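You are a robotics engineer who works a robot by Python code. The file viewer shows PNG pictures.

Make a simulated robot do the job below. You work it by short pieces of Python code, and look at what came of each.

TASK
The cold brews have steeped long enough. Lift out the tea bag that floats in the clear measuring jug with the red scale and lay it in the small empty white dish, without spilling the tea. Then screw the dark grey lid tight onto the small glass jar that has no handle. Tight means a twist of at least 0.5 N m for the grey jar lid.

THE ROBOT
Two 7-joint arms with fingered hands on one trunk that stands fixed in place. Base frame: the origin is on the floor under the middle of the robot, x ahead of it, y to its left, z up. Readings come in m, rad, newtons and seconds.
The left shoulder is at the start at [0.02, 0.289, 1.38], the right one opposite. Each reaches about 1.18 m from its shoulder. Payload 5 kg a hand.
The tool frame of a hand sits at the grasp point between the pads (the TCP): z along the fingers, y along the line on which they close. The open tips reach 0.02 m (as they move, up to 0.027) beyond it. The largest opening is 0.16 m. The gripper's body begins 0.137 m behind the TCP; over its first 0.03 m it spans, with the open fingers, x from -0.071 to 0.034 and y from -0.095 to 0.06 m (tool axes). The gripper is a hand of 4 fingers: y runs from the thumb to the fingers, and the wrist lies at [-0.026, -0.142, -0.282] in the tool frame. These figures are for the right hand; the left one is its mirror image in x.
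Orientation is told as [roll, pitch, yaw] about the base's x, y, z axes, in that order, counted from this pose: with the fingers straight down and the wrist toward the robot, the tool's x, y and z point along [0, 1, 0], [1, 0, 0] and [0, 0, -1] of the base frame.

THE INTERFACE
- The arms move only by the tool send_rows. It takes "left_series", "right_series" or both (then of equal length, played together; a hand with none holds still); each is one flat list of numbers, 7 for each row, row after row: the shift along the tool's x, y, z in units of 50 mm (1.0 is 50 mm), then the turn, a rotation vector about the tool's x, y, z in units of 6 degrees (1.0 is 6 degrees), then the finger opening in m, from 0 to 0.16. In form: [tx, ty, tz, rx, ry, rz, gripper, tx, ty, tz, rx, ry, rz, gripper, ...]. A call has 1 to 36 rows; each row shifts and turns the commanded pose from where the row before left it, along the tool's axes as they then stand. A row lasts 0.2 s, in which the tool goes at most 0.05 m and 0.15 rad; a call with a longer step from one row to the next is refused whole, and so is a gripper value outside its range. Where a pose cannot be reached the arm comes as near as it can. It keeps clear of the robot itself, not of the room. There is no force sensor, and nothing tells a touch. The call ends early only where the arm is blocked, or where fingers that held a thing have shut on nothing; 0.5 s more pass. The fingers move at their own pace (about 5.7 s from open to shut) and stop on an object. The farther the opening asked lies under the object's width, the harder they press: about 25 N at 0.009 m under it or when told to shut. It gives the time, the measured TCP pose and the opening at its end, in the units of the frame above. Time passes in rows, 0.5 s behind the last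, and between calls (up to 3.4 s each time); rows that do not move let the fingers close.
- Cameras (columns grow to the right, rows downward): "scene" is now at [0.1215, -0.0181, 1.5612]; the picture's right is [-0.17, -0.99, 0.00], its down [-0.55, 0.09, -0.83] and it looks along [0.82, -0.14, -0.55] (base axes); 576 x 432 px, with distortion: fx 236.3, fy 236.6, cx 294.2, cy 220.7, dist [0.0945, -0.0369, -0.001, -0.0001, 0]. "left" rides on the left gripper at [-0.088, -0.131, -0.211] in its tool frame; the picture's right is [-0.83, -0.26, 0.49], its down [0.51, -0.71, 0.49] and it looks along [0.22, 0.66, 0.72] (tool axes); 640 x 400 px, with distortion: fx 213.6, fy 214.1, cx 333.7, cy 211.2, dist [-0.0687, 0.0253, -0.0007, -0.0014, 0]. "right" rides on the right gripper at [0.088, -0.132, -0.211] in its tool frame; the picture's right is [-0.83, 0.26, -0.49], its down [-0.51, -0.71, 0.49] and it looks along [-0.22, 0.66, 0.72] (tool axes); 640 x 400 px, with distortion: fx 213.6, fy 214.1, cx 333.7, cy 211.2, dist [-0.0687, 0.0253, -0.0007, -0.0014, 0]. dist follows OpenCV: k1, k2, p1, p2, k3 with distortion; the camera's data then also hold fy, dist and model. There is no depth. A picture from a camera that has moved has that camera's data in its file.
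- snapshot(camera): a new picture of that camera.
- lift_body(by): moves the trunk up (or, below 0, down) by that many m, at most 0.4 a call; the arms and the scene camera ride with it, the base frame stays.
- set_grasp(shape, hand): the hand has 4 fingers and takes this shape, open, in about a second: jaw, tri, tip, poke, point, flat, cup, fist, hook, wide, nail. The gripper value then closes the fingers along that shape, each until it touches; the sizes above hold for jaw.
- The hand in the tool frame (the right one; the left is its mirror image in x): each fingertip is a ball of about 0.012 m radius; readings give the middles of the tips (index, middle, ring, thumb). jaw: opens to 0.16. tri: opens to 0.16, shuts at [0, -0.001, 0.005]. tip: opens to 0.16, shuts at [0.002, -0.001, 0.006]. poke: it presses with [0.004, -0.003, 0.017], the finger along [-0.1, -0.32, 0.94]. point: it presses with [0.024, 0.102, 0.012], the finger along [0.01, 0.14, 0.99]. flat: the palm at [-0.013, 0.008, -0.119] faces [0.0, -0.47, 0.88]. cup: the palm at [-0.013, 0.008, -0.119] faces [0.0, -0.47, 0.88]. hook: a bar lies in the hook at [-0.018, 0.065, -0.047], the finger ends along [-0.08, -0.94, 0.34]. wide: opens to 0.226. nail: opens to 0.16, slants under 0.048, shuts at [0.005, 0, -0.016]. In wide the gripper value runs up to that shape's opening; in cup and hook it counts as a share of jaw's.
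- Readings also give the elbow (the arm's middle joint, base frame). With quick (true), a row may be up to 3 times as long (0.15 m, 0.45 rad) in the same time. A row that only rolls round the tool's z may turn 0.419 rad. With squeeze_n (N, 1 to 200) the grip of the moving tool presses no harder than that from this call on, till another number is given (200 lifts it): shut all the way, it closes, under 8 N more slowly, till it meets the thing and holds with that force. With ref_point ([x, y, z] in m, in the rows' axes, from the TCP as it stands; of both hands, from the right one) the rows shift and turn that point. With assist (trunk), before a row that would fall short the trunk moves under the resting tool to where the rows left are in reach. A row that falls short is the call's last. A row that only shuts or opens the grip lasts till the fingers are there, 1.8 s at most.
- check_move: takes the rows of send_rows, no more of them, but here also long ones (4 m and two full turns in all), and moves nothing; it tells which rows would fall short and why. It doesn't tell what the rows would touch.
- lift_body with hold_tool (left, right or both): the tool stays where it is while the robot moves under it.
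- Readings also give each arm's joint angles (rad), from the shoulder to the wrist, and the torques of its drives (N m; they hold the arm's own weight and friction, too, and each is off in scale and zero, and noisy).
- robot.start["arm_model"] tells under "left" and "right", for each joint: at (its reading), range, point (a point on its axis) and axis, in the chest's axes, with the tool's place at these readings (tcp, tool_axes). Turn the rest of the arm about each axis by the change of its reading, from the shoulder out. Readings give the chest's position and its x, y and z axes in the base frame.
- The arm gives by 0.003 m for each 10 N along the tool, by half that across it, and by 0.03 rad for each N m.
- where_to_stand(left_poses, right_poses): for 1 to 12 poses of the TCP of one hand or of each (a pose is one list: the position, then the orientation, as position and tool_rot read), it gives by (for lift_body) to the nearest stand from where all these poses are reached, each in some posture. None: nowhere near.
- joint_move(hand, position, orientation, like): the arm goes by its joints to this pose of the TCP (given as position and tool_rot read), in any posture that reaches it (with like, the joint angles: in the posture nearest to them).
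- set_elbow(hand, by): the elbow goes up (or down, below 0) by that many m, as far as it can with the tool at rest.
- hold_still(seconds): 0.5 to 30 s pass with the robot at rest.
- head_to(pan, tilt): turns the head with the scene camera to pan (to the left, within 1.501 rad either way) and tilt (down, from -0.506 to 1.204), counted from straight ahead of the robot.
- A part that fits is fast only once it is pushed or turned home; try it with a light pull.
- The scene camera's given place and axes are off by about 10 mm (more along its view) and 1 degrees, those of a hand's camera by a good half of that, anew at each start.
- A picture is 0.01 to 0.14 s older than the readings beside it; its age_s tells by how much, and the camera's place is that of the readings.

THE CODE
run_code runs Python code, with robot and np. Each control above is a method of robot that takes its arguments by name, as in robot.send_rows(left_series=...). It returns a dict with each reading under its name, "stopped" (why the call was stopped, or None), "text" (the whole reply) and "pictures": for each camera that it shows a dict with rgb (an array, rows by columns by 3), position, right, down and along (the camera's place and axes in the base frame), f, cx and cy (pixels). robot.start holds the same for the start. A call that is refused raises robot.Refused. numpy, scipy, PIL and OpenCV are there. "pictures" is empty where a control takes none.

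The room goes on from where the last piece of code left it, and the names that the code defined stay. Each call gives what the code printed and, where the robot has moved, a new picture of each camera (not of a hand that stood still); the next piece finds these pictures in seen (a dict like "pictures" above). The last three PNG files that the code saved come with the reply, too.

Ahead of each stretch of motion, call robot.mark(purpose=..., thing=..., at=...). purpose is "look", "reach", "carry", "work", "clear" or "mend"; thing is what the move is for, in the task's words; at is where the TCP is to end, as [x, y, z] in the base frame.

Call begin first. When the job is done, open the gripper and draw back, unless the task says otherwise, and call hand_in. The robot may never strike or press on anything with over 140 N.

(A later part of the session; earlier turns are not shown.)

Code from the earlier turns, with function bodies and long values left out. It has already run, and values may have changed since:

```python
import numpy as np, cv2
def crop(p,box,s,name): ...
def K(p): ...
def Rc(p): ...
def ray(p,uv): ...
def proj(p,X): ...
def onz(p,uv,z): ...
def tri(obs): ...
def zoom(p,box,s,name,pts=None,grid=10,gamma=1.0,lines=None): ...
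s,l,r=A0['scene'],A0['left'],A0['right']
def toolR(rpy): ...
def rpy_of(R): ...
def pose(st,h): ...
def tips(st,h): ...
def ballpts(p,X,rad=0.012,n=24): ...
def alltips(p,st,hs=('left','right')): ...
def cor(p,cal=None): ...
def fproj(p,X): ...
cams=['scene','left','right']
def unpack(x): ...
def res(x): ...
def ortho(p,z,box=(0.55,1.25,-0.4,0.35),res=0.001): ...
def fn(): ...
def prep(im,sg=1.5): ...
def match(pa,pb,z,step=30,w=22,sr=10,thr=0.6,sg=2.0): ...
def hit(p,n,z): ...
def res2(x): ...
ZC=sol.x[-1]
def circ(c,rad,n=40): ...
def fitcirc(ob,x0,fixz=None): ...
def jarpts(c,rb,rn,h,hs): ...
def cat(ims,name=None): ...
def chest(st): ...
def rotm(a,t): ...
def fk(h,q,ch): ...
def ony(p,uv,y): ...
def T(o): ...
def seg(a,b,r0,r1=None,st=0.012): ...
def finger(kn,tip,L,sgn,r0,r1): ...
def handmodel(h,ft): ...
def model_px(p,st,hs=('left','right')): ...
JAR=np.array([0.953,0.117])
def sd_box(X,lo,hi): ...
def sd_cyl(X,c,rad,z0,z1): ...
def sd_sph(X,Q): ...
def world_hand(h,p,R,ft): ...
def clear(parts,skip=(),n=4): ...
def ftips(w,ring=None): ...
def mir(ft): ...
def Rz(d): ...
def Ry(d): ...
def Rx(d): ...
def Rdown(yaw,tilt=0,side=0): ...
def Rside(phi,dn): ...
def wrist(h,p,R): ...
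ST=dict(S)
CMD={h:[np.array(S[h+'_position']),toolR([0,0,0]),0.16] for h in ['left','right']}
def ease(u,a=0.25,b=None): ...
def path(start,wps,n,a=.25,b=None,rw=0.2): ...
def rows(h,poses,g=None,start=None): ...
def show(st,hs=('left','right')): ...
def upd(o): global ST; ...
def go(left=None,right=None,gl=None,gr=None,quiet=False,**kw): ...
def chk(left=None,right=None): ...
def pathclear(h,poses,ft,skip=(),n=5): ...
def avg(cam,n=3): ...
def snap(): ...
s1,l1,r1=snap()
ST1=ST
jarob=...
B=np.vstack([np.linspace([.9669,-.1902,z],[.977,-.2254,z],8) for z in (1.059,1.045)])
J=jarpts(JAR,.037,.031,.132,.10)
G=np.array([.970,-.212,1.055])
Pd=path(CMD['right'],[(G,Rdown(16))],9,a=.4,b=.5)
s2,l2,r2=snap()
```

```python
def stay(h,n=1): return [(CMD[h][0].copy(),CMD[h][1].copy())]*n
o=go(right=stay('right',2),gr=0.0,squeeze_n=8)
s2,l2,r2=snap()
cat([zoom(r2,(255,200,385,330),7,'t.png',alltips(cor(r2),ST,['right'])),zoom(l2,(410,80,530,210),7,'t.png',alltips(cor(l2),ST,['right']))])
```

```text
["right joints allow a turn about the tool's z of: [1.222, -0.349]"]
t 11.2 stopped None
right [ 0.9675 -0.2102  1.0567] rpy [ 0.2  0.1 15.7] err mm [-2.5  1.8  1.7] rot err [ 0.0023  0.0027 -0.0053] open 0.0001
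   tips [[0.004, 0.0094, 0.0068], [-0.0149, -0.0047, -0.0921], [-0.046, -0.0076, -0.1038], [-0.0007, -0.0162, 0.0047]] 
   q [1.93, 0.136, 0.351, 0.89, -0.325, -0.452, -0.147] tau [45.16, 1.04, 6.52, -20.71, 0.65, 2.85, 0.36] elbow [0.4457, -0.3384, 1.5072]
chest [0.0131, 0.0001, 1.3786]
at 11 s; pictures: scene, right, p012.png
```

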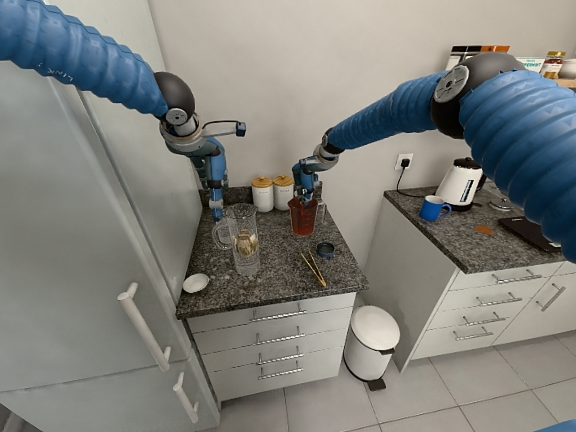

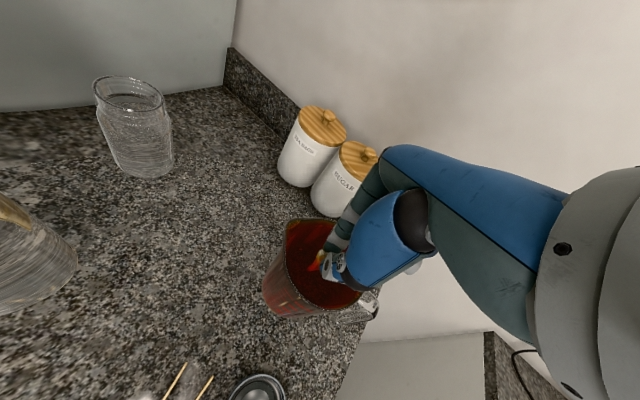

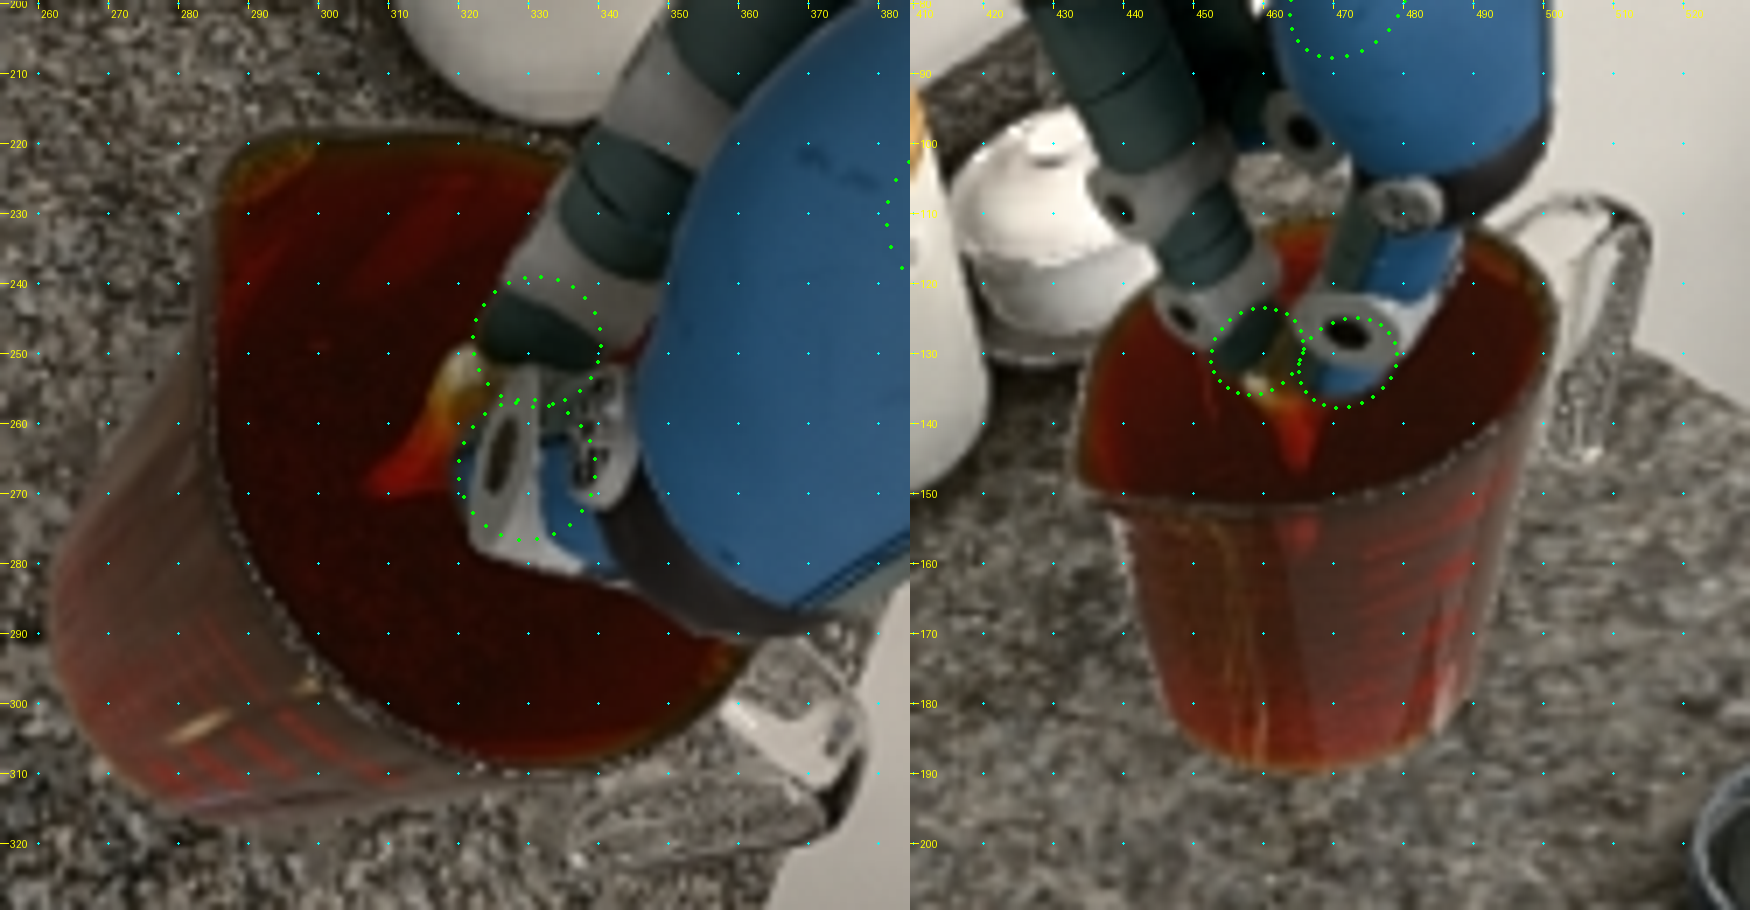

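```python
robot.mark(purpose='carry',thing='tea bag to the small white dish',at=[0.70,0.205,0.96])
U=np.array([.964,-.213,1.14])
o=go(right=path(CMD['right'],[(U,Rdown(16))],14,a=.6,b=.3)+stay('right',6),gr=0.0)
s3,l3,r3=snap(); ST3=ST
cat([zoom(r3,(255,200,385,330),7,'t.png',alltips(cor(r3),ST,['right'])),zoom(l3,(410,50,530,180),7,'t.png',alltips(cor(l3),ST,['right']))])
zoom(s3,(275,160,345,245),10,fn())
```

```text
Traceback (most recent call last):
  File "code18", line 3, in <module>
    o=go(right=path(CMD['right'],[(U,Rdown(16))],14,a=.6,b=.3)+stay('right',6),gr=0.0)
  File "code12", line 40, in go
    o=upd(robot.send_rows(**a,**kw))
          ~~~~~~~~~~~~~~~^^^^^^^^^^
Refused: row 15 steps farther than a row can; nothing moved
at 11 s; pictures: scene
```

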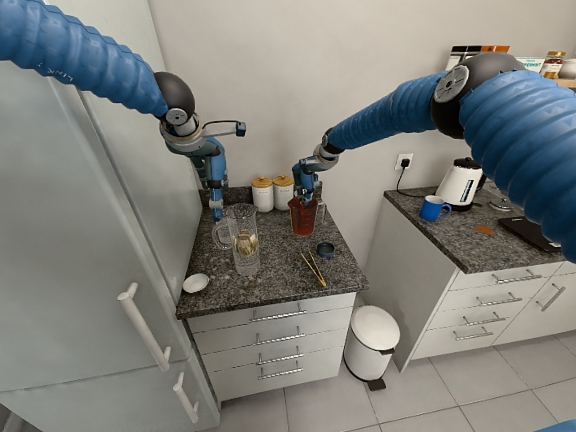

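```python
Pu=path(CMD['right'],[(U,Rdown(16))],14,a=.6,b=.3)
o=go(right=Pu+[Pu[-1]]*5,gr=0.0)
s3,l3,r3=snap(); ST3=ST
cat([zoom(r3,(255,200,385,330),7,'t.png',alltips(cor(r3),ST,['right'])),zoom(l3,(410,50,530,180),7,'t.png',alltips(cor(l3),ST,['right']))])
zoom(s3,(275,160,345,245),10,fn())
```

```text
["right joints allow a turn about the tool's z of: [1.222, -0.349]"]
t 15.1 stopped None
right [ 0.9633 -0.2117  1.1417] rpy [ 0.2  0.1 15.7] err mm [-0.7  1.3  1.7] rot err [ 0.0023  0.0027 -0.0053] open 0.0001
   tips [[0.004, 0.0094, 0.0068], [-0.0149, -0.0047, -0.0921], [-0.046, -0.0076, -0.1038], [-0.0007, -0.0162, 0.0047]] 
   q [2.049, 0.141, 0.347, 0.916, -0.312, -0.545, -0.138] tau [44.1, 0.64, 6.75, -22.16, 0.74, 2.81, 0.28] elbow [0.4275, -0.341, 1.5538]
chest [0.0132, 0.0001, 1.3785]
at 16 s; pictures: scene, right, p013.png, p014.png
```

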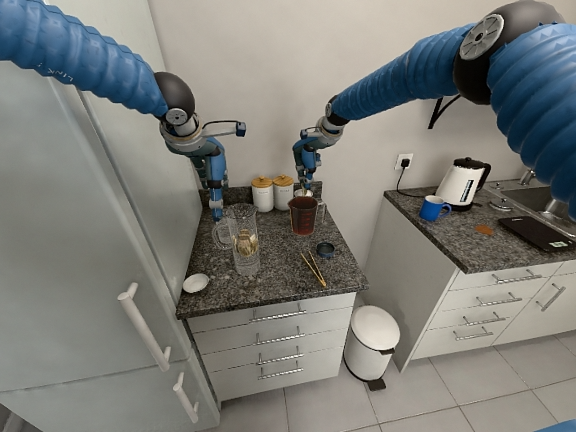

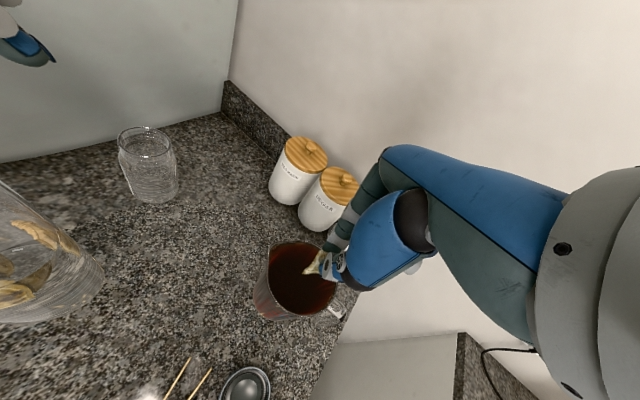

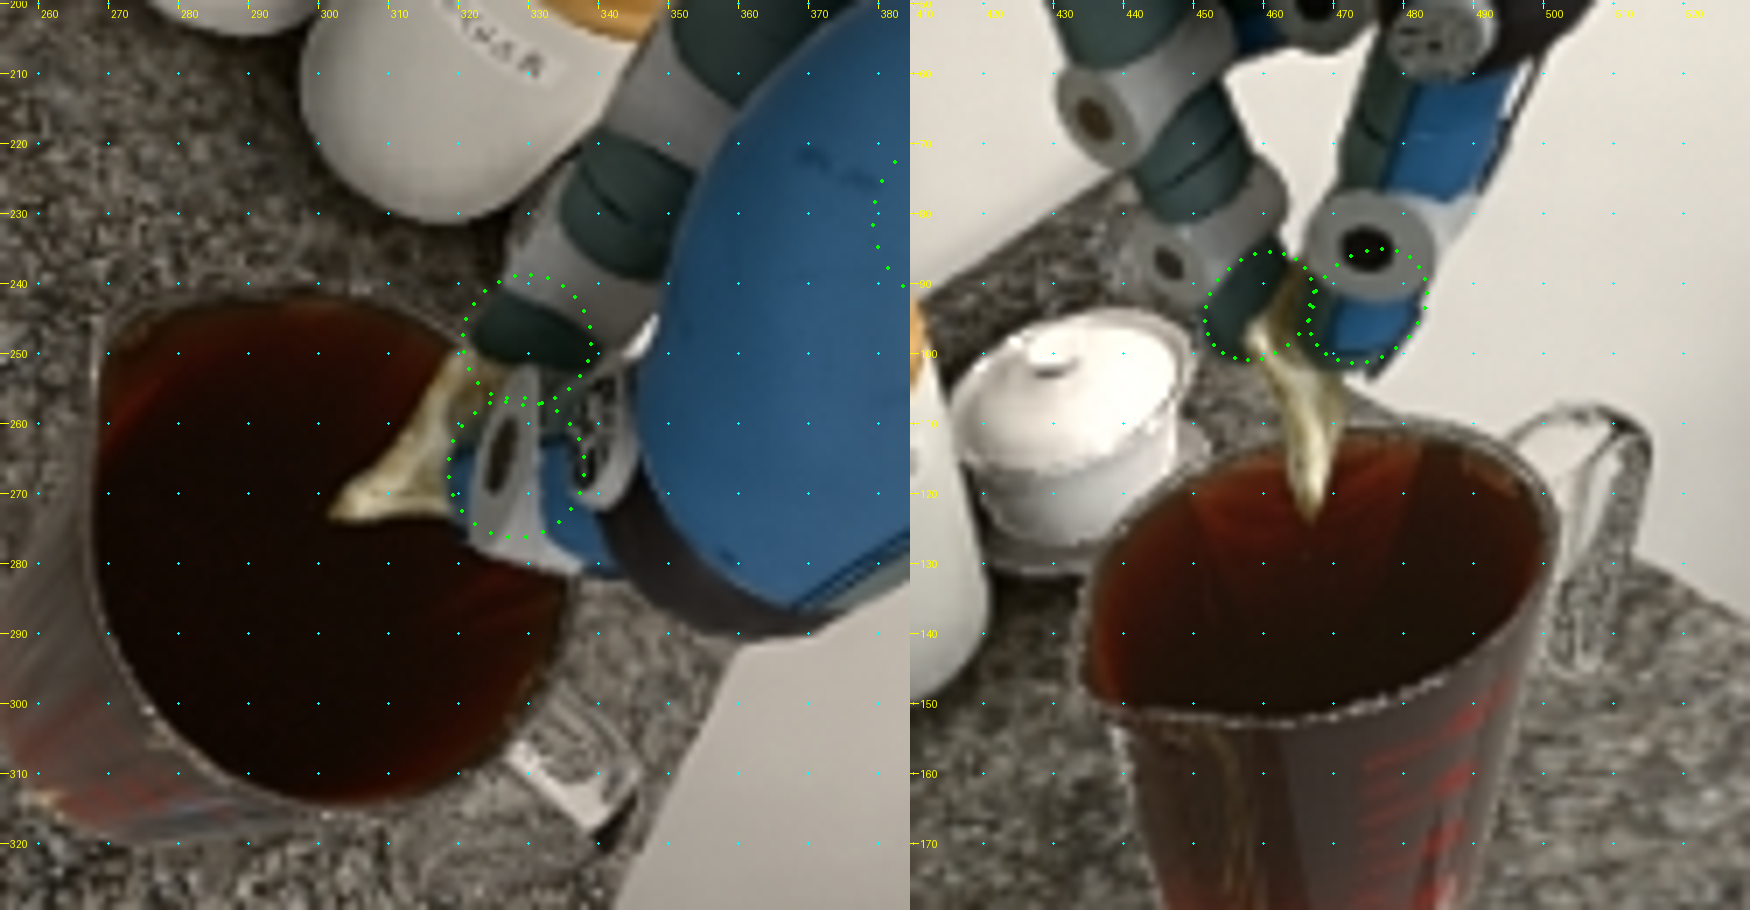

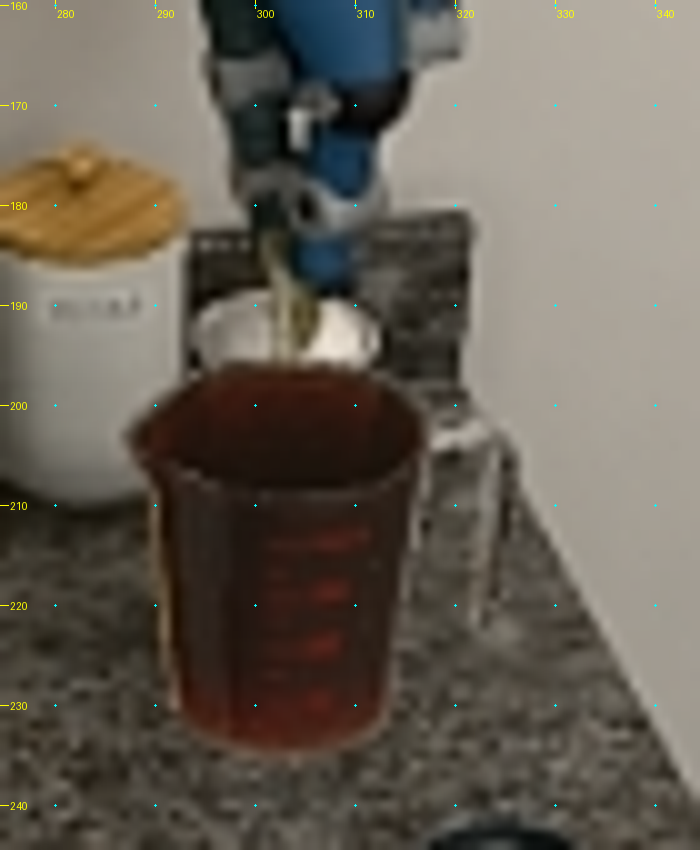

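```python
p,R=pose(ST,'right')
for nm,o_ in [('botL',[(r3,(301.5,273.3)),(l3,(467,123.5)),(s3,(302,197))]),('topL',[(r3,(320,250.5)),(l3,(458.5,96))])]:
    X,e=T(o_); print(nm,X,e,'tool',(X-p)@R)
dishob=[(r,[(59.5,126),(63,119.5),(72,116),(84,115.3),(98,117.3),(111,122.5),(119,131),(114,139.3),(103,143.3),(90,143.5),(76,140.5),(65,134)]),(s,[(182.3,285),(186,279),(192,274.5),(200,272.8),(206,275),(208.6,279),(205,285),(198,290.5),(191,291.8),(185,290)])]
print(fitcirc(dishob,[.71,.21,.93,.04]))
_hm=handmodel
def handmodel(h,ft):
    parts=_hm(h,ft); sg=1 if h=='right' else -1
    parts['cam']=np.vstack([seg([.015*sg,-.11,-.22],[.088*sg,-.14,-.224],.012),[[.091*sg,-.141,-.226,.02]]])
    for i,(nm,x) in enumerate([('index',.02),('middle',-.018),('ring',-.055)]):
        if ft[i][2]<-.04:
            t=np.array(ft[i]);kn=np.array([x*sg,.04,-.125]);pip=np.array([(t[0]+x*sg)/2,.048,-.062]);dip=np.array([t[0],t[1]+.014,t[2]+.024])
            parts[nm]=np.vstack([seg(kn,pip,.016),seg(pip,dip,.016),seg(dip,t,.016,.012)])
    return parts
FT=np.array(ST['right_fingertips']); out=[]
for yaw in range(-10,60,10):
  for tilt in [30,40,50,60]:
    for side in [-30,-20,-10,0,10,20]:
      R=Rdown(yaw,tilt,side);f=Rz(yaw)@[1,0,0];p=np.array([.7085,.208,.957])-f*.017
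      c=clear(world_hand('right',p,R,FT),['dish'],3); c2=[x for x in c if x[1]!='counter']
      out.append((c2[0][0],yaw,tilt,side,c))
for x in sorted(out,reverse=True):
    if x[3]==0: print(x)
```

```text
botL [ 0.9438 -0.2004  1.0863] [array([-0.5, -1.7]), array([0.6, 0.4]), array([ 0.4, -0.1])] tool [ 0.016  -0.0156  0.0555]
topL [ 0.9549 -0.195   1.1429] [array([ 0.2, -1.6]), array([1.2, 0.3])] tool [ 0.0184 -0.0036 -0.0011]
(array([0.7131, 0.2093, 0.9266, 0.0394]), np.float64(0.0016426163151098336))
(0.042, 30, 60, 0, [(0.012, 'counter', 'thumb'), (0.042, 'fridge', 'index'), (0.043, 'phandle', 'ring')])
(0.04, 20, 60, 0, [(0.012, 'counter', 'thumb'), (0.04, 'fridge', 'index'), (0.055, 'phandle', 'ring')])
(0.037, 20, 50, 0, [(0.019, 'counter', 'thumb'), (0.037, 'fridge', 'index'), (0.045, 'phandle', 'ring')])
(0.035, 30, 50, 0, [(0.019, 'counter', 'thumb'), (0.035, 'phandle', 'ring'), (0.04, 'fridge', 'index')])
(0.035, 10, 60, 0, [(0.012, 'counter', 'thumb'), (0.035, 'fridge', 'index'), (0.066, 'phandle', 'ring')])
(0.034, 20, 40, 0, [(0.022, 'counter', 'thumb'), (0.034, 'fridge', 'index'), (0.036, 'phandle', 'ring')])
(0.033, 10, 50, 0, [(0.019, 'counter', 'thumb'), (0.033, 'fridge', 'index'), (0.055, 'phandle', 'ring')])
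(0.032, 40, 60, 0, [(0.012, 'counter', 'thumb'), (0.032, 'phandle', 'ring'), (0.044, 'fridge', 'index')])
(0.03, 10, 40, 0, [(0.022, 'counter', 'thumb'), (0.03, 'fridge', 'index'), (0.044, 'phandle', 'ring')])
(0.029, 30, 40, 0, [(0.022, 'counter', 'thumb'), (0.029, 'phandle', 'ring'), (0.036, 'fridge', 'index')])
(0.029, 20, 30, 0, [(0.024, 'counter', 'thumb'), (0.029, 'fridge', 'index'), (0.029, 'phandle', 'ring')])
(0.027, 40, 50, 0, [(0.019, 'counter', 'thumb'), (0.027, 'phandle', 'ring'), (0.042, 'fridge', 'index')])
(0.026, 10, 30, 0, [(0.024, 'counter', 'thumb'), (0.026, 'fridge', 'palm'), (0.035, 'phandle', 'ring')])
(0.023, 30, 30, 0, [(0.023, 'phandle', 'ring'), (0.024, 'counter', 'thumb'), (0.03, 'fridge', 'index')])
(0.022, 50, 60, 0, [(0.012, 'counter', 'thumb'), (0.022, 'phandle', 'ring'), (0.03, 'pitcher', 'palm')])
(0.021, 40, 40, 0, [(0.021, 'phandle', 'ring'), (0.022, 'counter', 'thumb'), (0.037, 'fridge', 'index')])
(0.018, 50, 50, 0, [(0.018, 'phandle', 'ring'), (0.019, 'counter', 'thumb'), (0.027, 'pitcher', 'palm')])
(0.017, 40, 30, 0, [(0.017, 'phandle', 'ring'), (0.024, 'counter', 'thumb'), (0.031, 'fridge', 'index')])
(0.017, 0, 60, 0, [(0.012, 'counter', 'thumb'), (0.017, 'fridge', 'palm'), (0.078, 'phandle', 'ring')])
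(0.017, 0, 50, 0, [(0.017, 'fridge', 'palm'), (0.019, 'counter', 'thumb'), (0.065, 'phandle', 'ring')])
(0.017, 0, 40, 0, [(0.017, 'fridge', 'palm'), (0.022, 'counter', 'thumb'), (0.053, 'phandle', 'ring')])
(0.017, 0, 30, 0, [(0.017, 'fridge', 'palm'), (0.024, 'counter', 'thumb'), (0.042, 'phandle', 'ring')])
(0.012, 50, 40, 0, [(0.012, 'phandle', 'ring'), (0.022, 'counter', 'thumb'), (0.028, 'pitcher', 'palm')])
(0.005, 50, 30, 0, [(0.005, 'phandle', 'palm'), (0.024, 'counter', 'thumb'), (0.029, 'pitcher', 'palm')])
(0.005, -10, 30, 0, [(0.005, 'fridge', 'palm'), (0.024, 'counter', 'thumb'), (0.05, 'phandle', 'ring')])
(0.003, -10, 40, 0, [(0.003, 'fridge', 'palm'), (0.022, 'counter', 'thumb'), (0.062, 'phandle', 'ring')])
(0.0, -10, 50, 0, [(0.0, 'fridge', 'palm'), (0.019, 'counter', 'thumb'), (0.075, 'phandle', 'ring')])
(-0.002, -10, 60, 0, [(-0.002, 'fridge', 'palm'), (0.012, 'counter', 'thumb'), (0.088, 'phandle', 'ring')])
at 16 s; pictures: none, as the robot has not moved
```

```python
def handgap(pa,pb,n=3):
    out=[]
    for ka,a in pa.items():
        for kb,b in pb.items():
            out.append((round(float((sd_sph(a[:,:3],b)-a[:,3]).min()),3),ka,kb))
    return sorted(out)[:n]
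DISH=np.array([.712,.209])
Pc=path(CMD['right'],[([.83,-.205,1.135],Rdown(16,10)),([.69,-.125,1.08],Rdown(18,32)),([.638,.03,1.025],Rdown(20,45)),([.655,.155,1.0],Rdown(20,46)),([.690,.200,.992],Rdown(20,46))],30,a=.25,b=.35)
print(pathclear('right',Pc,FT))
LH=world_hand('left',*pose(ST,'left'),ST['left_fingertips'])
print(min(handgap(world_hand('right',p,R,FT),LH,1) for p,R in Pc))
rr=np.array(rows('right',Pc)).reshape(-1,7);print(np.linalg.norm(rr[:,:3],axis=1).max(),np.linalg.norm(rr[:,3:6],axis=1).max())
print(chk(right=Pc+[(np.array([.695,.202,.955]),Rdown(20,55))]))
```

```text
[(0.034, 'dish', 'thumb', 28), (0.037, 'phandle', 'ring', 29), (0.038, 'fridge', 'index', 29), (0.053, 'pitcher', 'ring', 21), (0.056, 'counter', 'thumb', 28)]
[(0.07, 'palm', 'thumb')]
0.6524563985010344 0.654650010124887
every row is in reach
right fingertips at the last pose, as now bent (base frame): [[0.703, 0.211, 0.96], [0.626, 0.163, 1.006], [0.626, 0.13, 1.01], [0.689, 0.201, 0.941]]
at 16 s; pictures: scene
```

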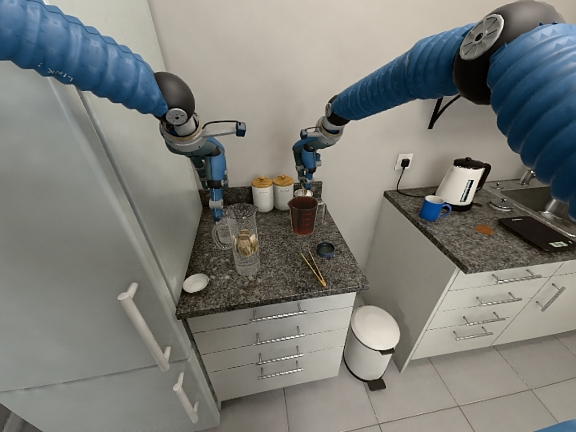

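```python
o=go(right=stay('right',6)+Pc,gr=0.0)
s4,l4,r4=snap(); ST4=ST
D=circ([*DISH,.927],.04)
cat([zoom(r4,(255,200,385,330),7,'t.png',fproj(cor(r4),D)),zoom(l4,(310,300,410,400),9,'t.png',fproj(cor(l4),D))])
zoom(s4,(165,225,245,305),10,fn(),fproj(cor(s4),D))
```

```text
["right joints allow a turn about the tool's z of: [5.411, -2.269]"]
t 24.1 stopped None
right [0.6877 0.2009 0.9941] rpy [  0.1 -45.7  19.8] err mm [-2.3  0.9  2.1] rot err [-0.001   0.0048 -0.0023] open 0.0001
   tips [[0.004, 0.0094, 0.0068], [-0.0149, -0.0047, -0.0921], [-0.046, -0.0076, -0.1038], [-0.0007, -0.0162, 0.0047]] 
   q [1.726, -0.202, 0.696, 1.765, 0.054, 1.464, -0.66] tau [32.81, 5.02, 11.88, -4.13, -3.44, 3.4, 0.52] elbow [0.454, -0.1766, 1.4188]
chest [0.012, 0.0029, 1.3789]
at 24 s; pictures: scene, right, p015.png, p016.png
```

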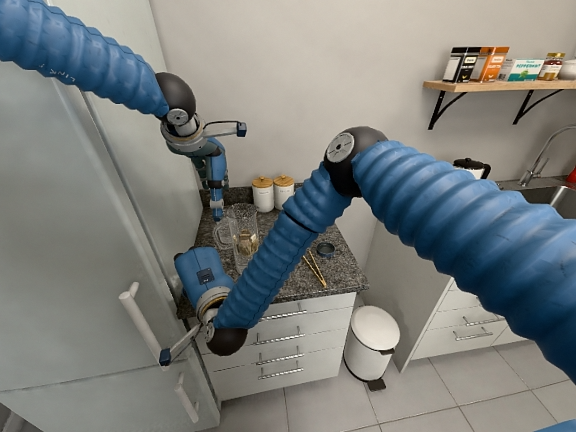

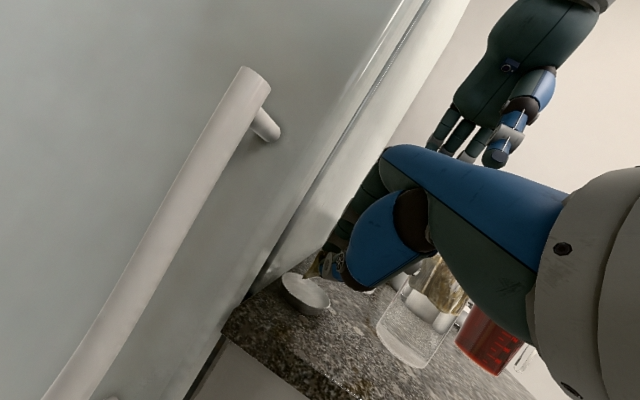

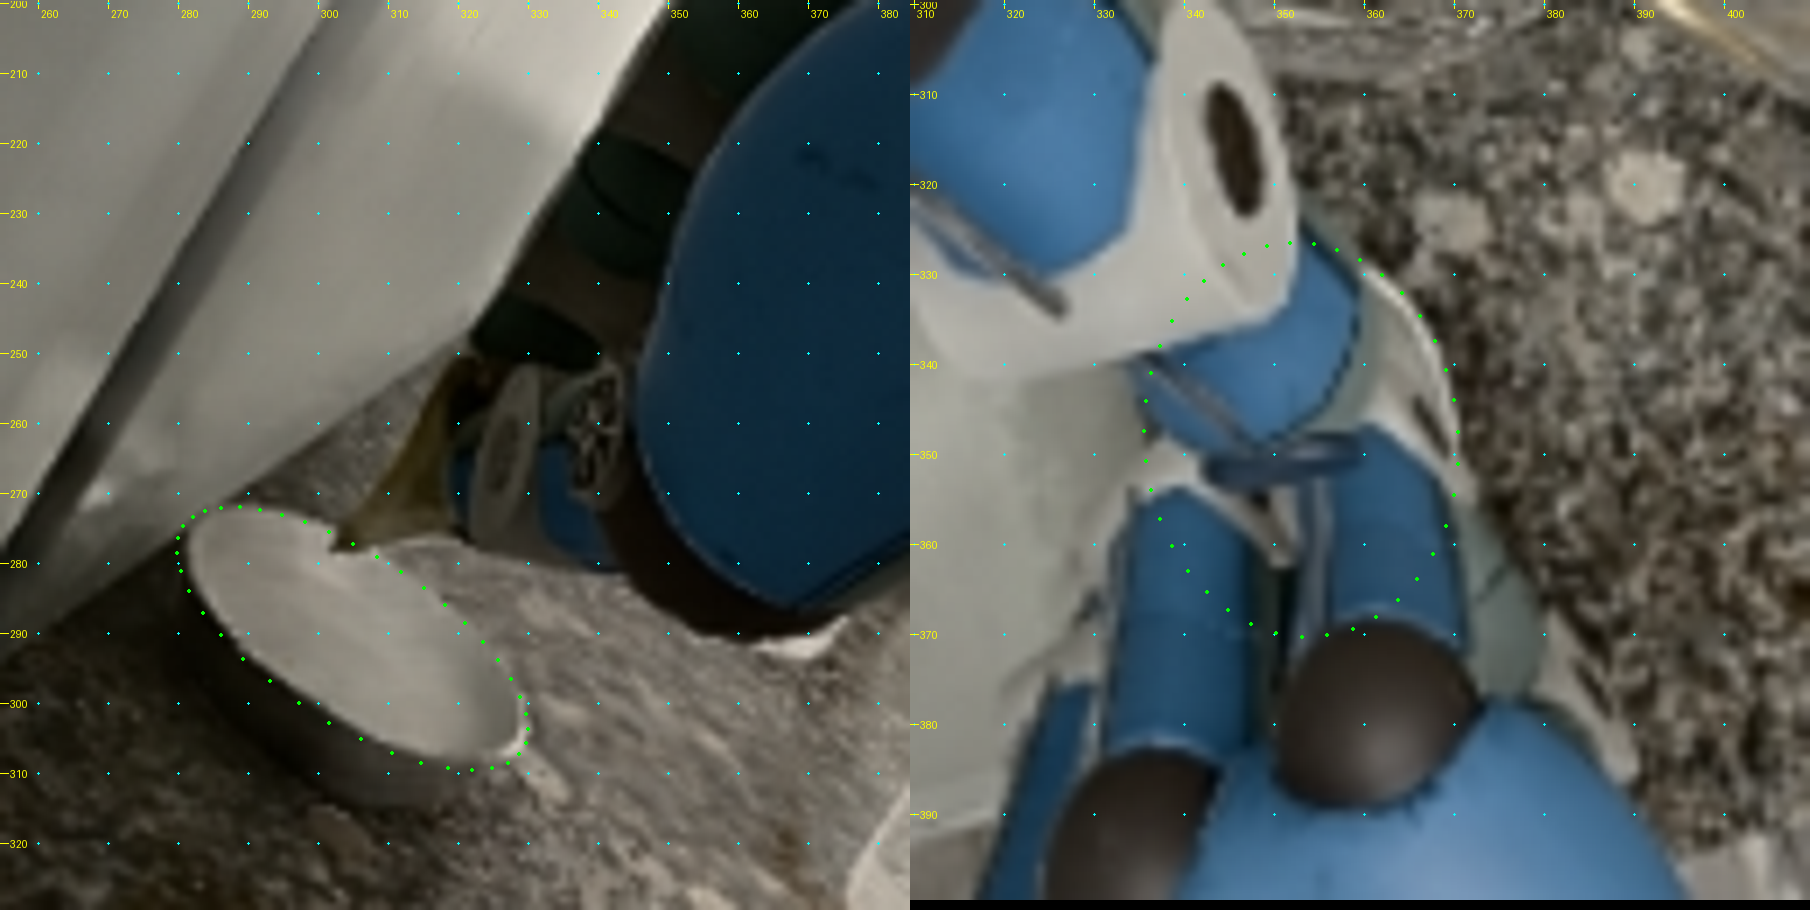

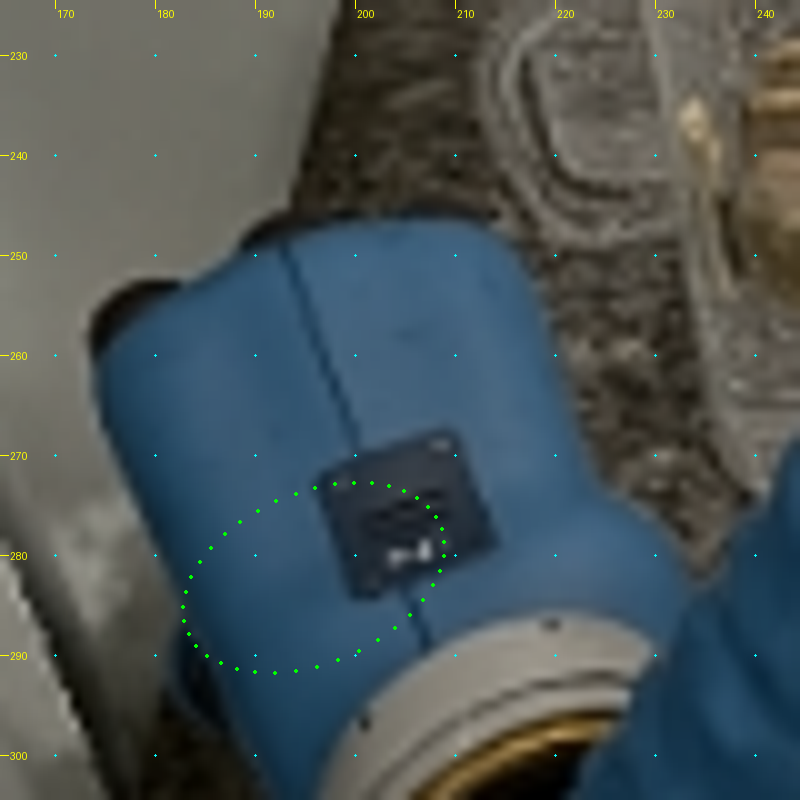

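```python
p,R=pose(ST,'right'); o_,d_=ray(cor(r4),(301.5,277.0))
top=np.array([.0184,-.0036,-.0011])
for t in np.arange(.27,.31,.005):
    X=(o_+t*d_-p)@R; print(round(t,3),X,np.linalg.norm(X-top).round(4),o_+t*d_)
dishob2=dishob+[(r4,[(281.5,278),(283,273.8),(289,272),(297,273.3),(312,281),(322,289.5),(328,298),(329.8,304),(326,307.8),(319,308),(309,305),(297,298),(287,288.5)])]
print(fitcirc(dishob2,[.71,.21,.93,.04]))
```

```text
0.27 [ 0.0224 -0.035   0.0221] 0.0392 [0.672  0.2191 0.9536]
0.275 [ 0.0213 -0.0331  0.0266] 0.0405 [0.6766 0.2195 0.9519]
0.28 [ 0.0201 -0.0312  0.031 ] 0.0424 [0.6813 0.2199 0.9501]
0.285 [ 0.0189 -0.0293  0.0355] 0.0447 [0.6859 0.2204 0.9484]
0.29 [ 0.0177 -0.0274  0.04  ] 0.0475 [0.6906 0.2208 0.9466]
0.295 [ 0.0165 -0.0255  0.0444] 0.0506 [0.6953 0.2212 0.9448]
0.3 [ 0.0153 -0.0236  0.0489] 0.0539 [0.6999 0.2216 0.9431]
0.305 [ 0.0141 -0.0217  0.0534] 0.0576 [0.7046 0.2221 0.9413]
(array([0.7123, 0.2086, 0.9278, 0.039 ]), np.float64(0.0019426631640088732))
at 24 s; pictures: none, as the robot has not moved
```

```python
p3,R3=pose(ST3,'right'); p1,R1=pose(ST1,'right')
for nm,o_ in [('IP',[(r3,(326,264)),(l3,(474.5,85))]),('MCP',[(r3,(339,261)),(l3,(484,54.5))])]:
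    X,e=T(o_); print(nm,e,'tool shut',(X-p3)@R3)
for nm,o_ in [('IP',[(r1,(321,281)),(l1,(479,102.7))]),('MCP',[(r1,(338,277)),(l1,(486,74.5))])]:
    X,e=T(o_); print(nm,e,'tool .04',(X-p1)@R1)
def onplane(pic,uv,p,R,ax,val):
    o,d=ray(cor(pic),uv);o=(o-p)@R;d=d@R;return o+d*(val-o[ax])/d[ax]
print('index DIP',onplane(l3,(446.5,87),p3,R3,0,.018),'PIP',onplane(l3,(436,66),p3,R3,0,.024))
print('index DIP',onplane(l1,(431,98.5),p1,R1,0,.018),'PIP',onplane(l1,(421,80),p1,R1,0,.024))
zoom(l3,(380,0,580,130),8,fn())
zoom(r4,(410,0,640,190),7,fn(),alltips(cor(r4),ST,['left']),gamma=.6)
```

```text
IP [array([ 0.1, -1.5]), array([1.1, 0.2])] tool shut [ 0.0135 -0.0283 -0.0224]
MCP [array([ 0.2, -2.6]), array([1.8, 0.3])] tool shut [ 0.0229 -0.0486 -0.0749]
IP [array([ 0., -2.]), array([1.4, 0.2])] tool .04 [ 0.014  -0.0493 -0.0246]
MCP [array([ 0. , -3.1]), array([2. , 0.2])] tool .04 [ 0.0218 -0.0642 -0.0785]
index DIP [ 0.018   0.022  -0.0132] PIP [ 0.024   0.0328 -0.0529]
index DIP [ 0.018  0.049 -0.012] PIP [ 0.024   0.059  -0.0532]
at 24 s; pictures: p017.png, p018.png
```

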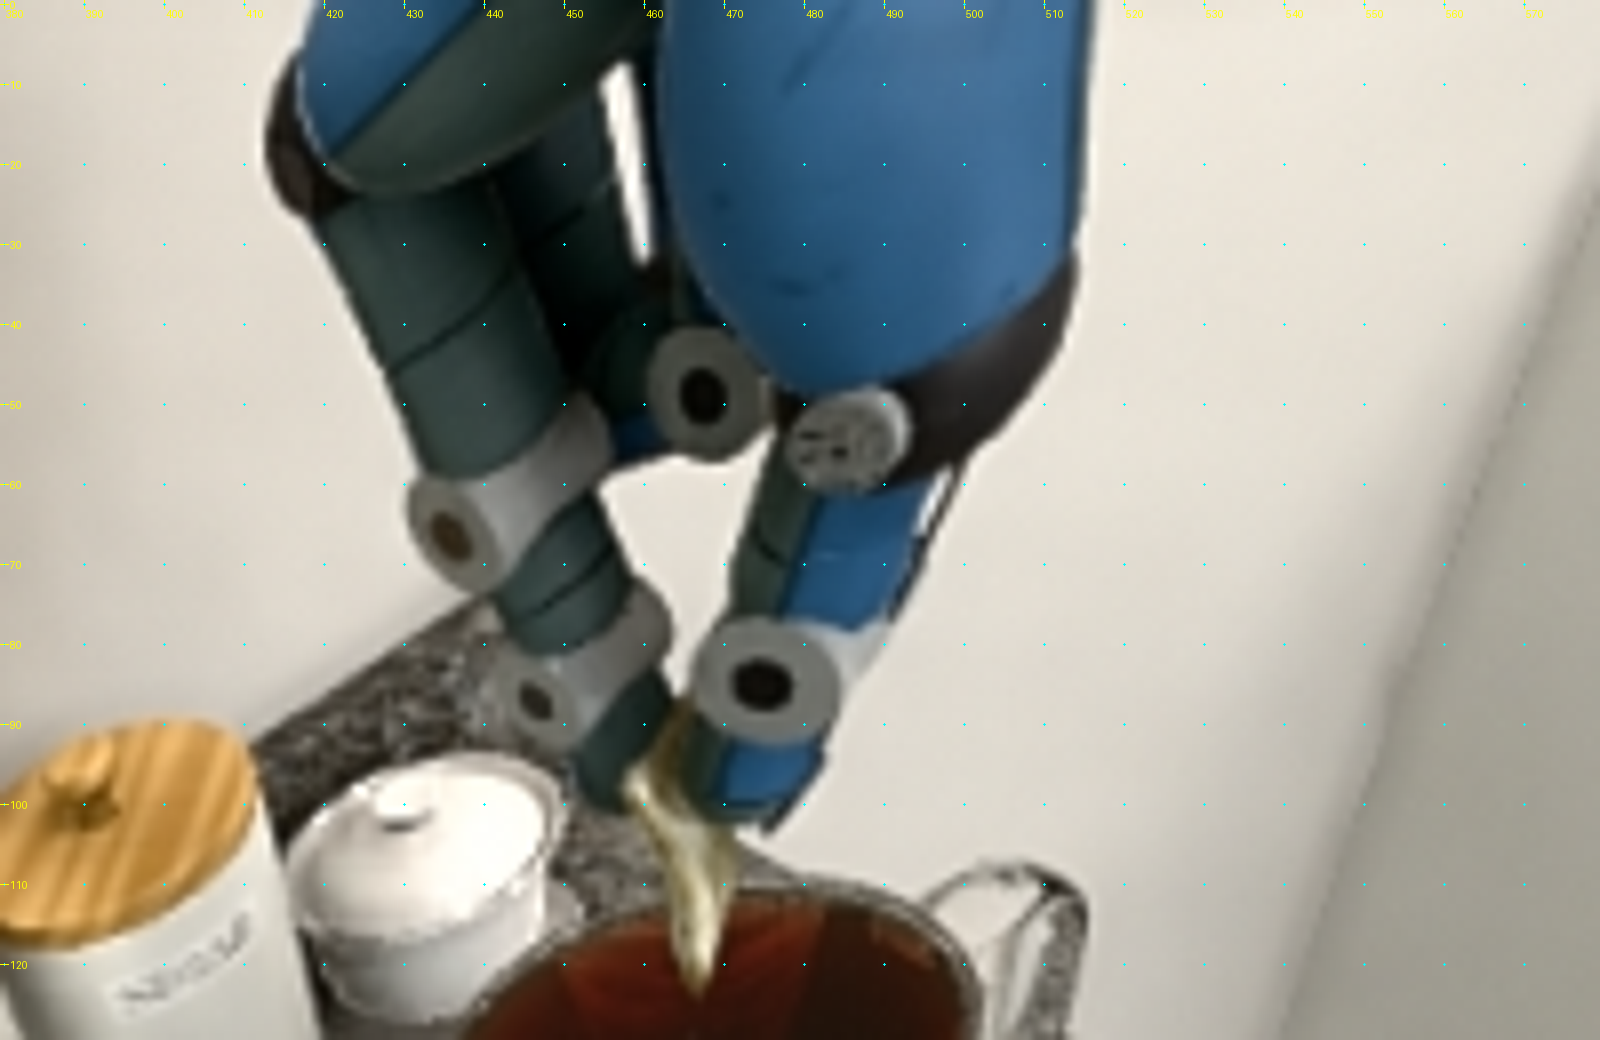

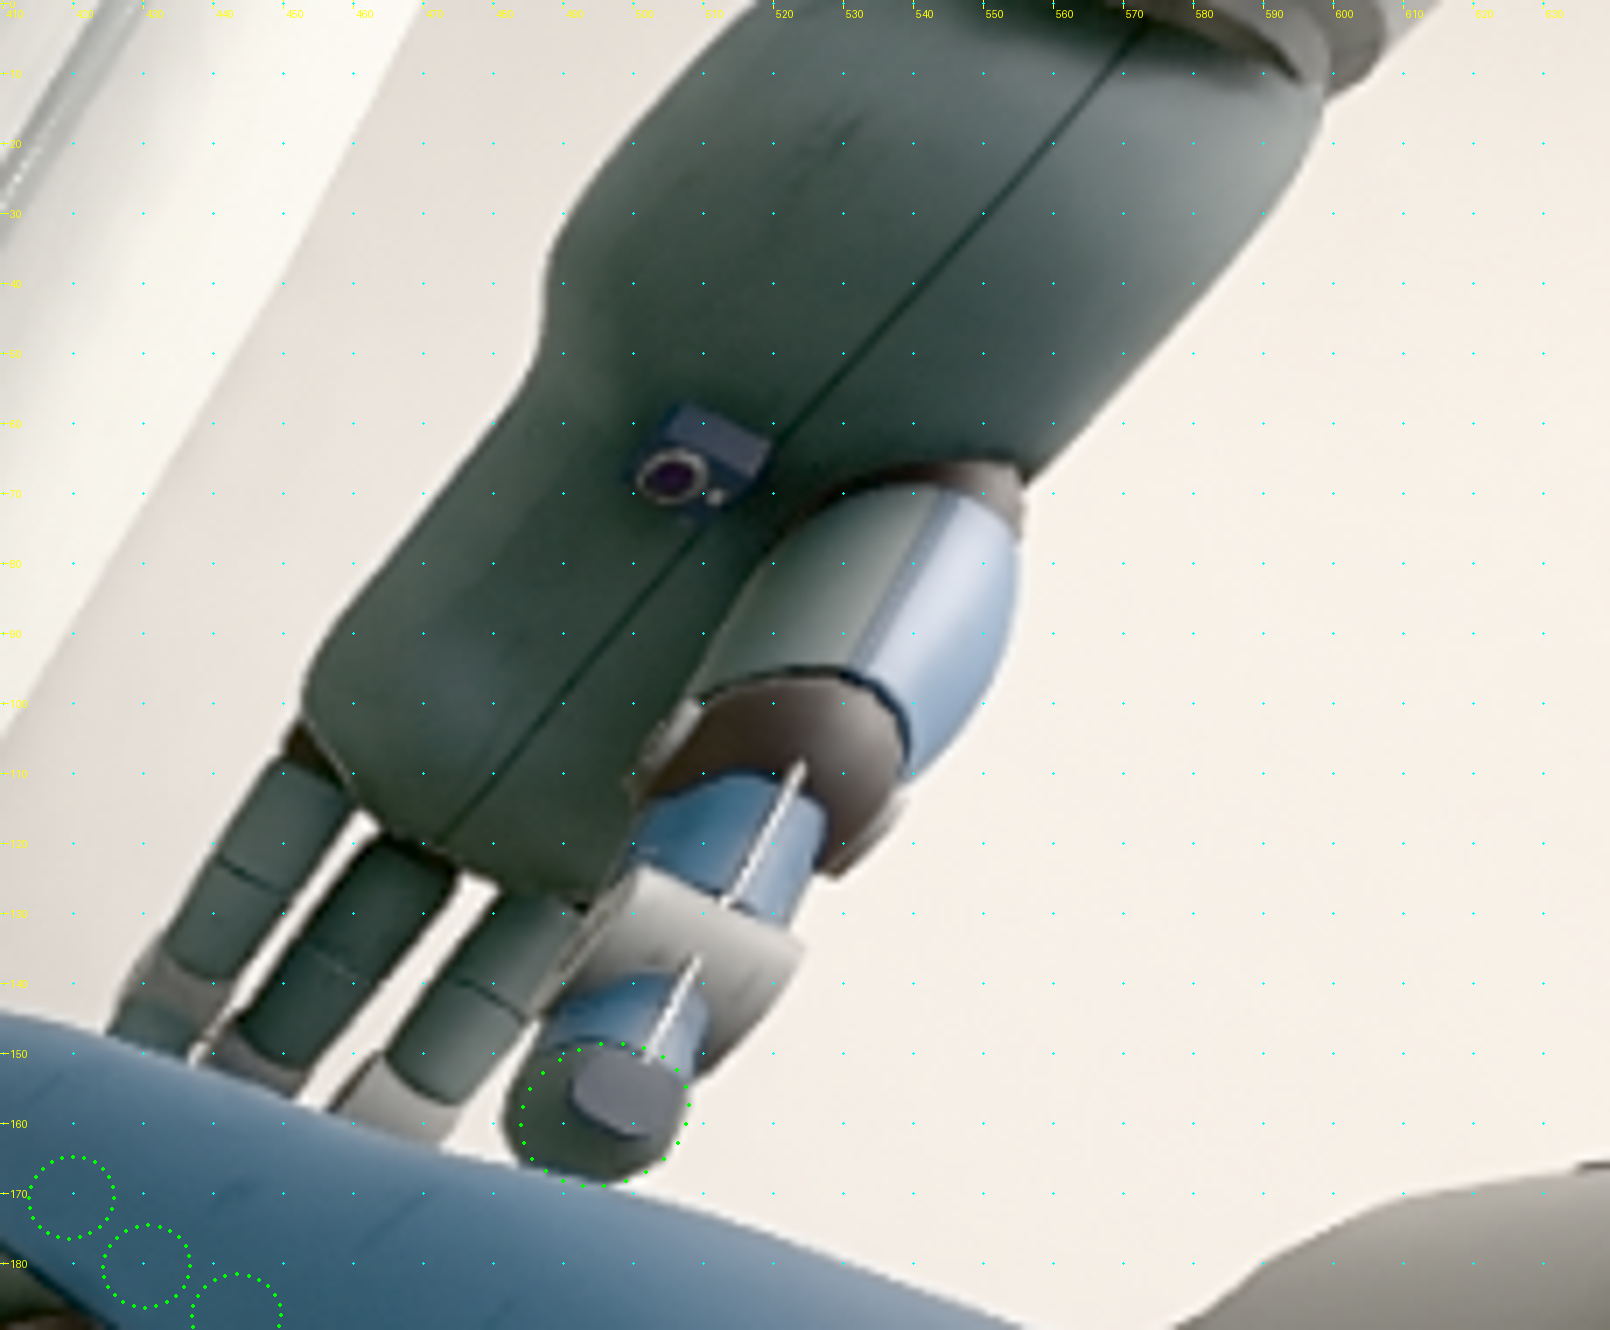

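```python
robot.mark(purpose='carry',thing='tea bag into the small white dish',at=[0.708,0.208,0.966])
o=go(right=path(CMD['right'],[([.7095,.208,.965],Rdown(20,50))],7,a=.4,b=.6),gr=0.0)
r5=avg('right'); DISH=np.array([.7123,.2086]); D=circ([*DISH,.9278],.039)
zoom(r5,(265,205,405,325),9,fn(),fproj(cor(r5),D),gamma=.7)
```

```text
["right joints allow a turn about the tool's z of: [5.411, -2.094]"]
t 26.3 stopped None
right [0.7077 0.2083 0.9667] rpy [ -0.5 -49.8  20. ] err mm [-1.8  0.3  1.7] rot err [-0.0067  0.0015 -0.0069] open 0.0001
   tips [[0.004, 0.0094, 0.0068], [-0.0149, -0.0047, -0.0921], [-0.046, -0.0076, -0.1038], [-0.0007, -0.0162, 0.0047]] 
   q [1.602, -0.197, 0.686, 1.642, -0.065, 1.491, -0.686] tau [32.71, 1.59, 12.14, -3.17, -3.54, 3.38, 0.5] elbow [0.455, -0.1785, 1.3652]
chest [0.012, 0.0031, 1.3785]
at 26 s; pictures: scene, right, p019.png
```

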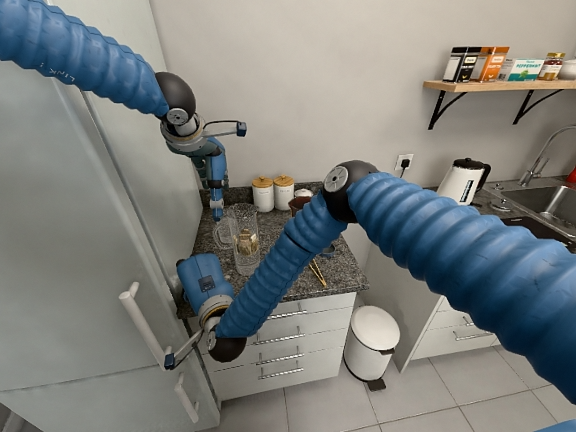

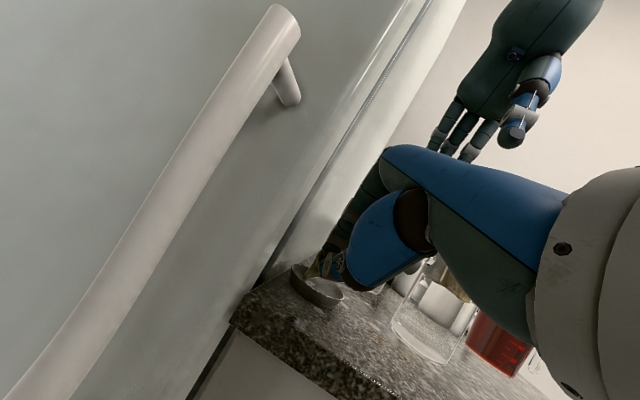

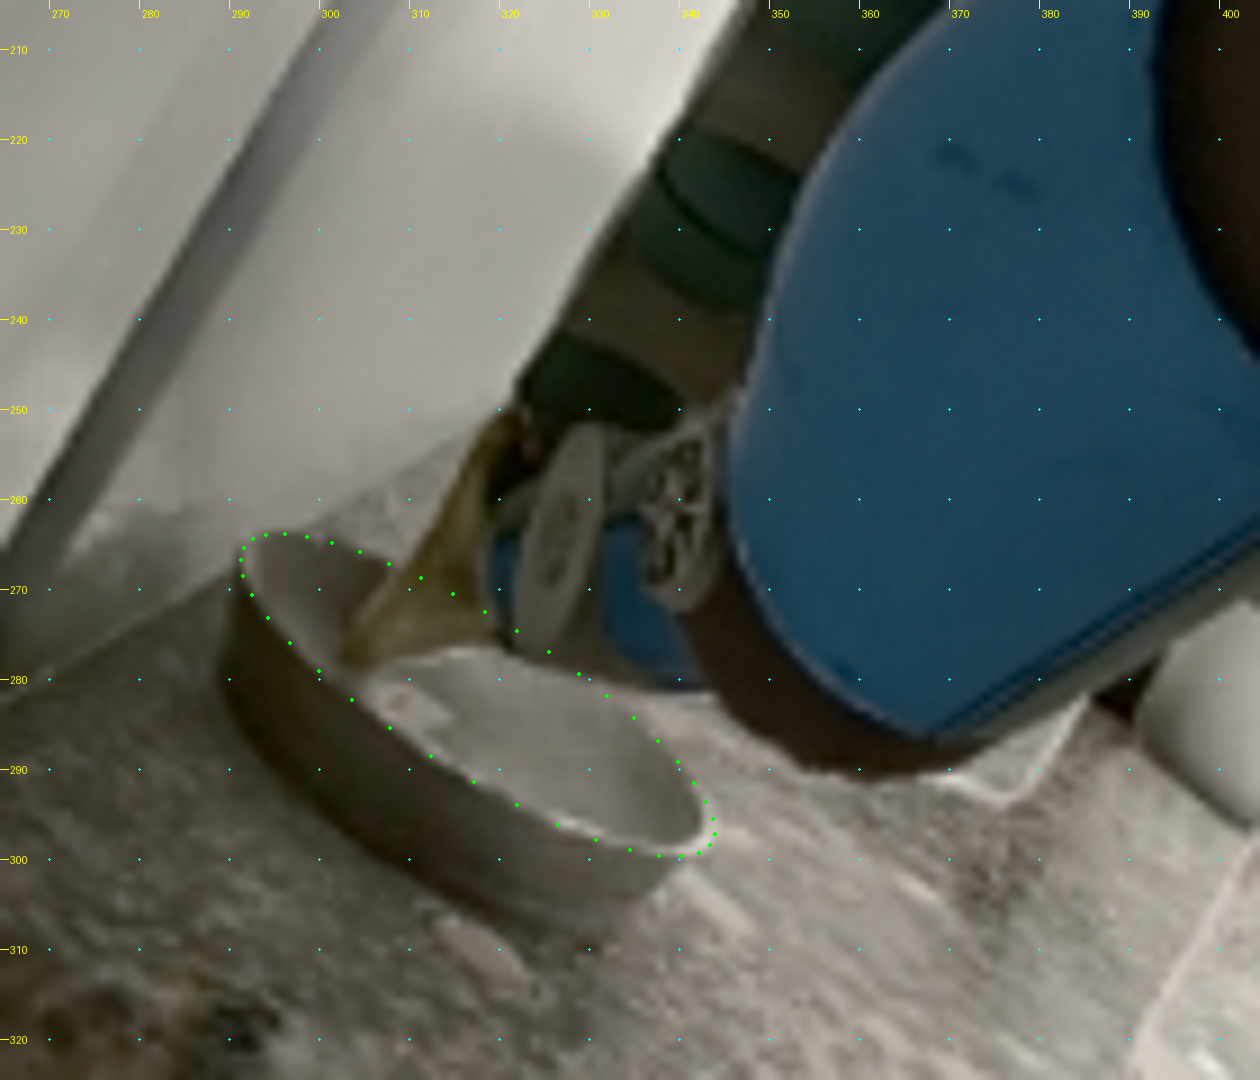

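```python
f=Rz(20)@np.array([1.,0,0]); p0=CMD['right'][0]-[0,0,.002]; Rr=CMD['right'][1]
E=p0-f*.065+[0,-.012,.045]
robot.mark(purpose='clear',thing='tea bag in the small white dish',at=list(map(float,E)))
Pr=[(p0,Rr)]*2+path([p0,Rr],[(p0-f*.035+[0,0,.005],Rdown(20,48)),(E,Rdown(20,36))],11,a=.5,b=.3)
print(pathclear('right',Pr,np.array([[.005,.03,.006],FT[1],FT[2],[0,-.03,.005]]),['dish']))
o=go(right=Pr,gr=[0]+[.018]*8+[.03]*4)
s5,l5,r5=snap()
cat([zoom(r5,(255,205,385,325),7,'t.png',fproj(cor(r5),D),gamma=.8),zoom(l5,(310,300,410,400),9,'t.png',fproj(cor(l5),D))])
```

```text
[(0.015, 'counter', 'thumb', 0), (0.028, 'fridge', 'index', 0), (0.032, 'phandle', 'ring', 0), (0.065, 'pitcher', 'ring', 0), (0.191, 'jar', 'ring', 0)]
["right joints allow a turn about the tool's z of: [5.585, -4.887]"]
t 29.9 stopped None
right [0.6468 0.1745 1.0098] rpy [  0.1 -35.9  19.6] err mm [-1.6  0.7  1.8] rot err [ 0.0007  0.0027 -0.0059] open 0.0299
   tips [[0.0021, 0.0269, 0.0068], [-0.0165, -0.0064, -0.0739], [-0.0452, -0.0111, -0.0875], [0.0004, -0.0296, 0.0034]] 
   q [1.796, -0.084, 0.819, 1.937, 0.18, 1.391, -0.791] tau [32.06, 6.1, 13.54, -1.74, -3.68, 2.95, 0.39] elbow [0.4559, -0.2251, 1.4555]
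chest [0.0119, 0.0024, 1.379]
at 30 s; pictures: scene, right, p020.png
```

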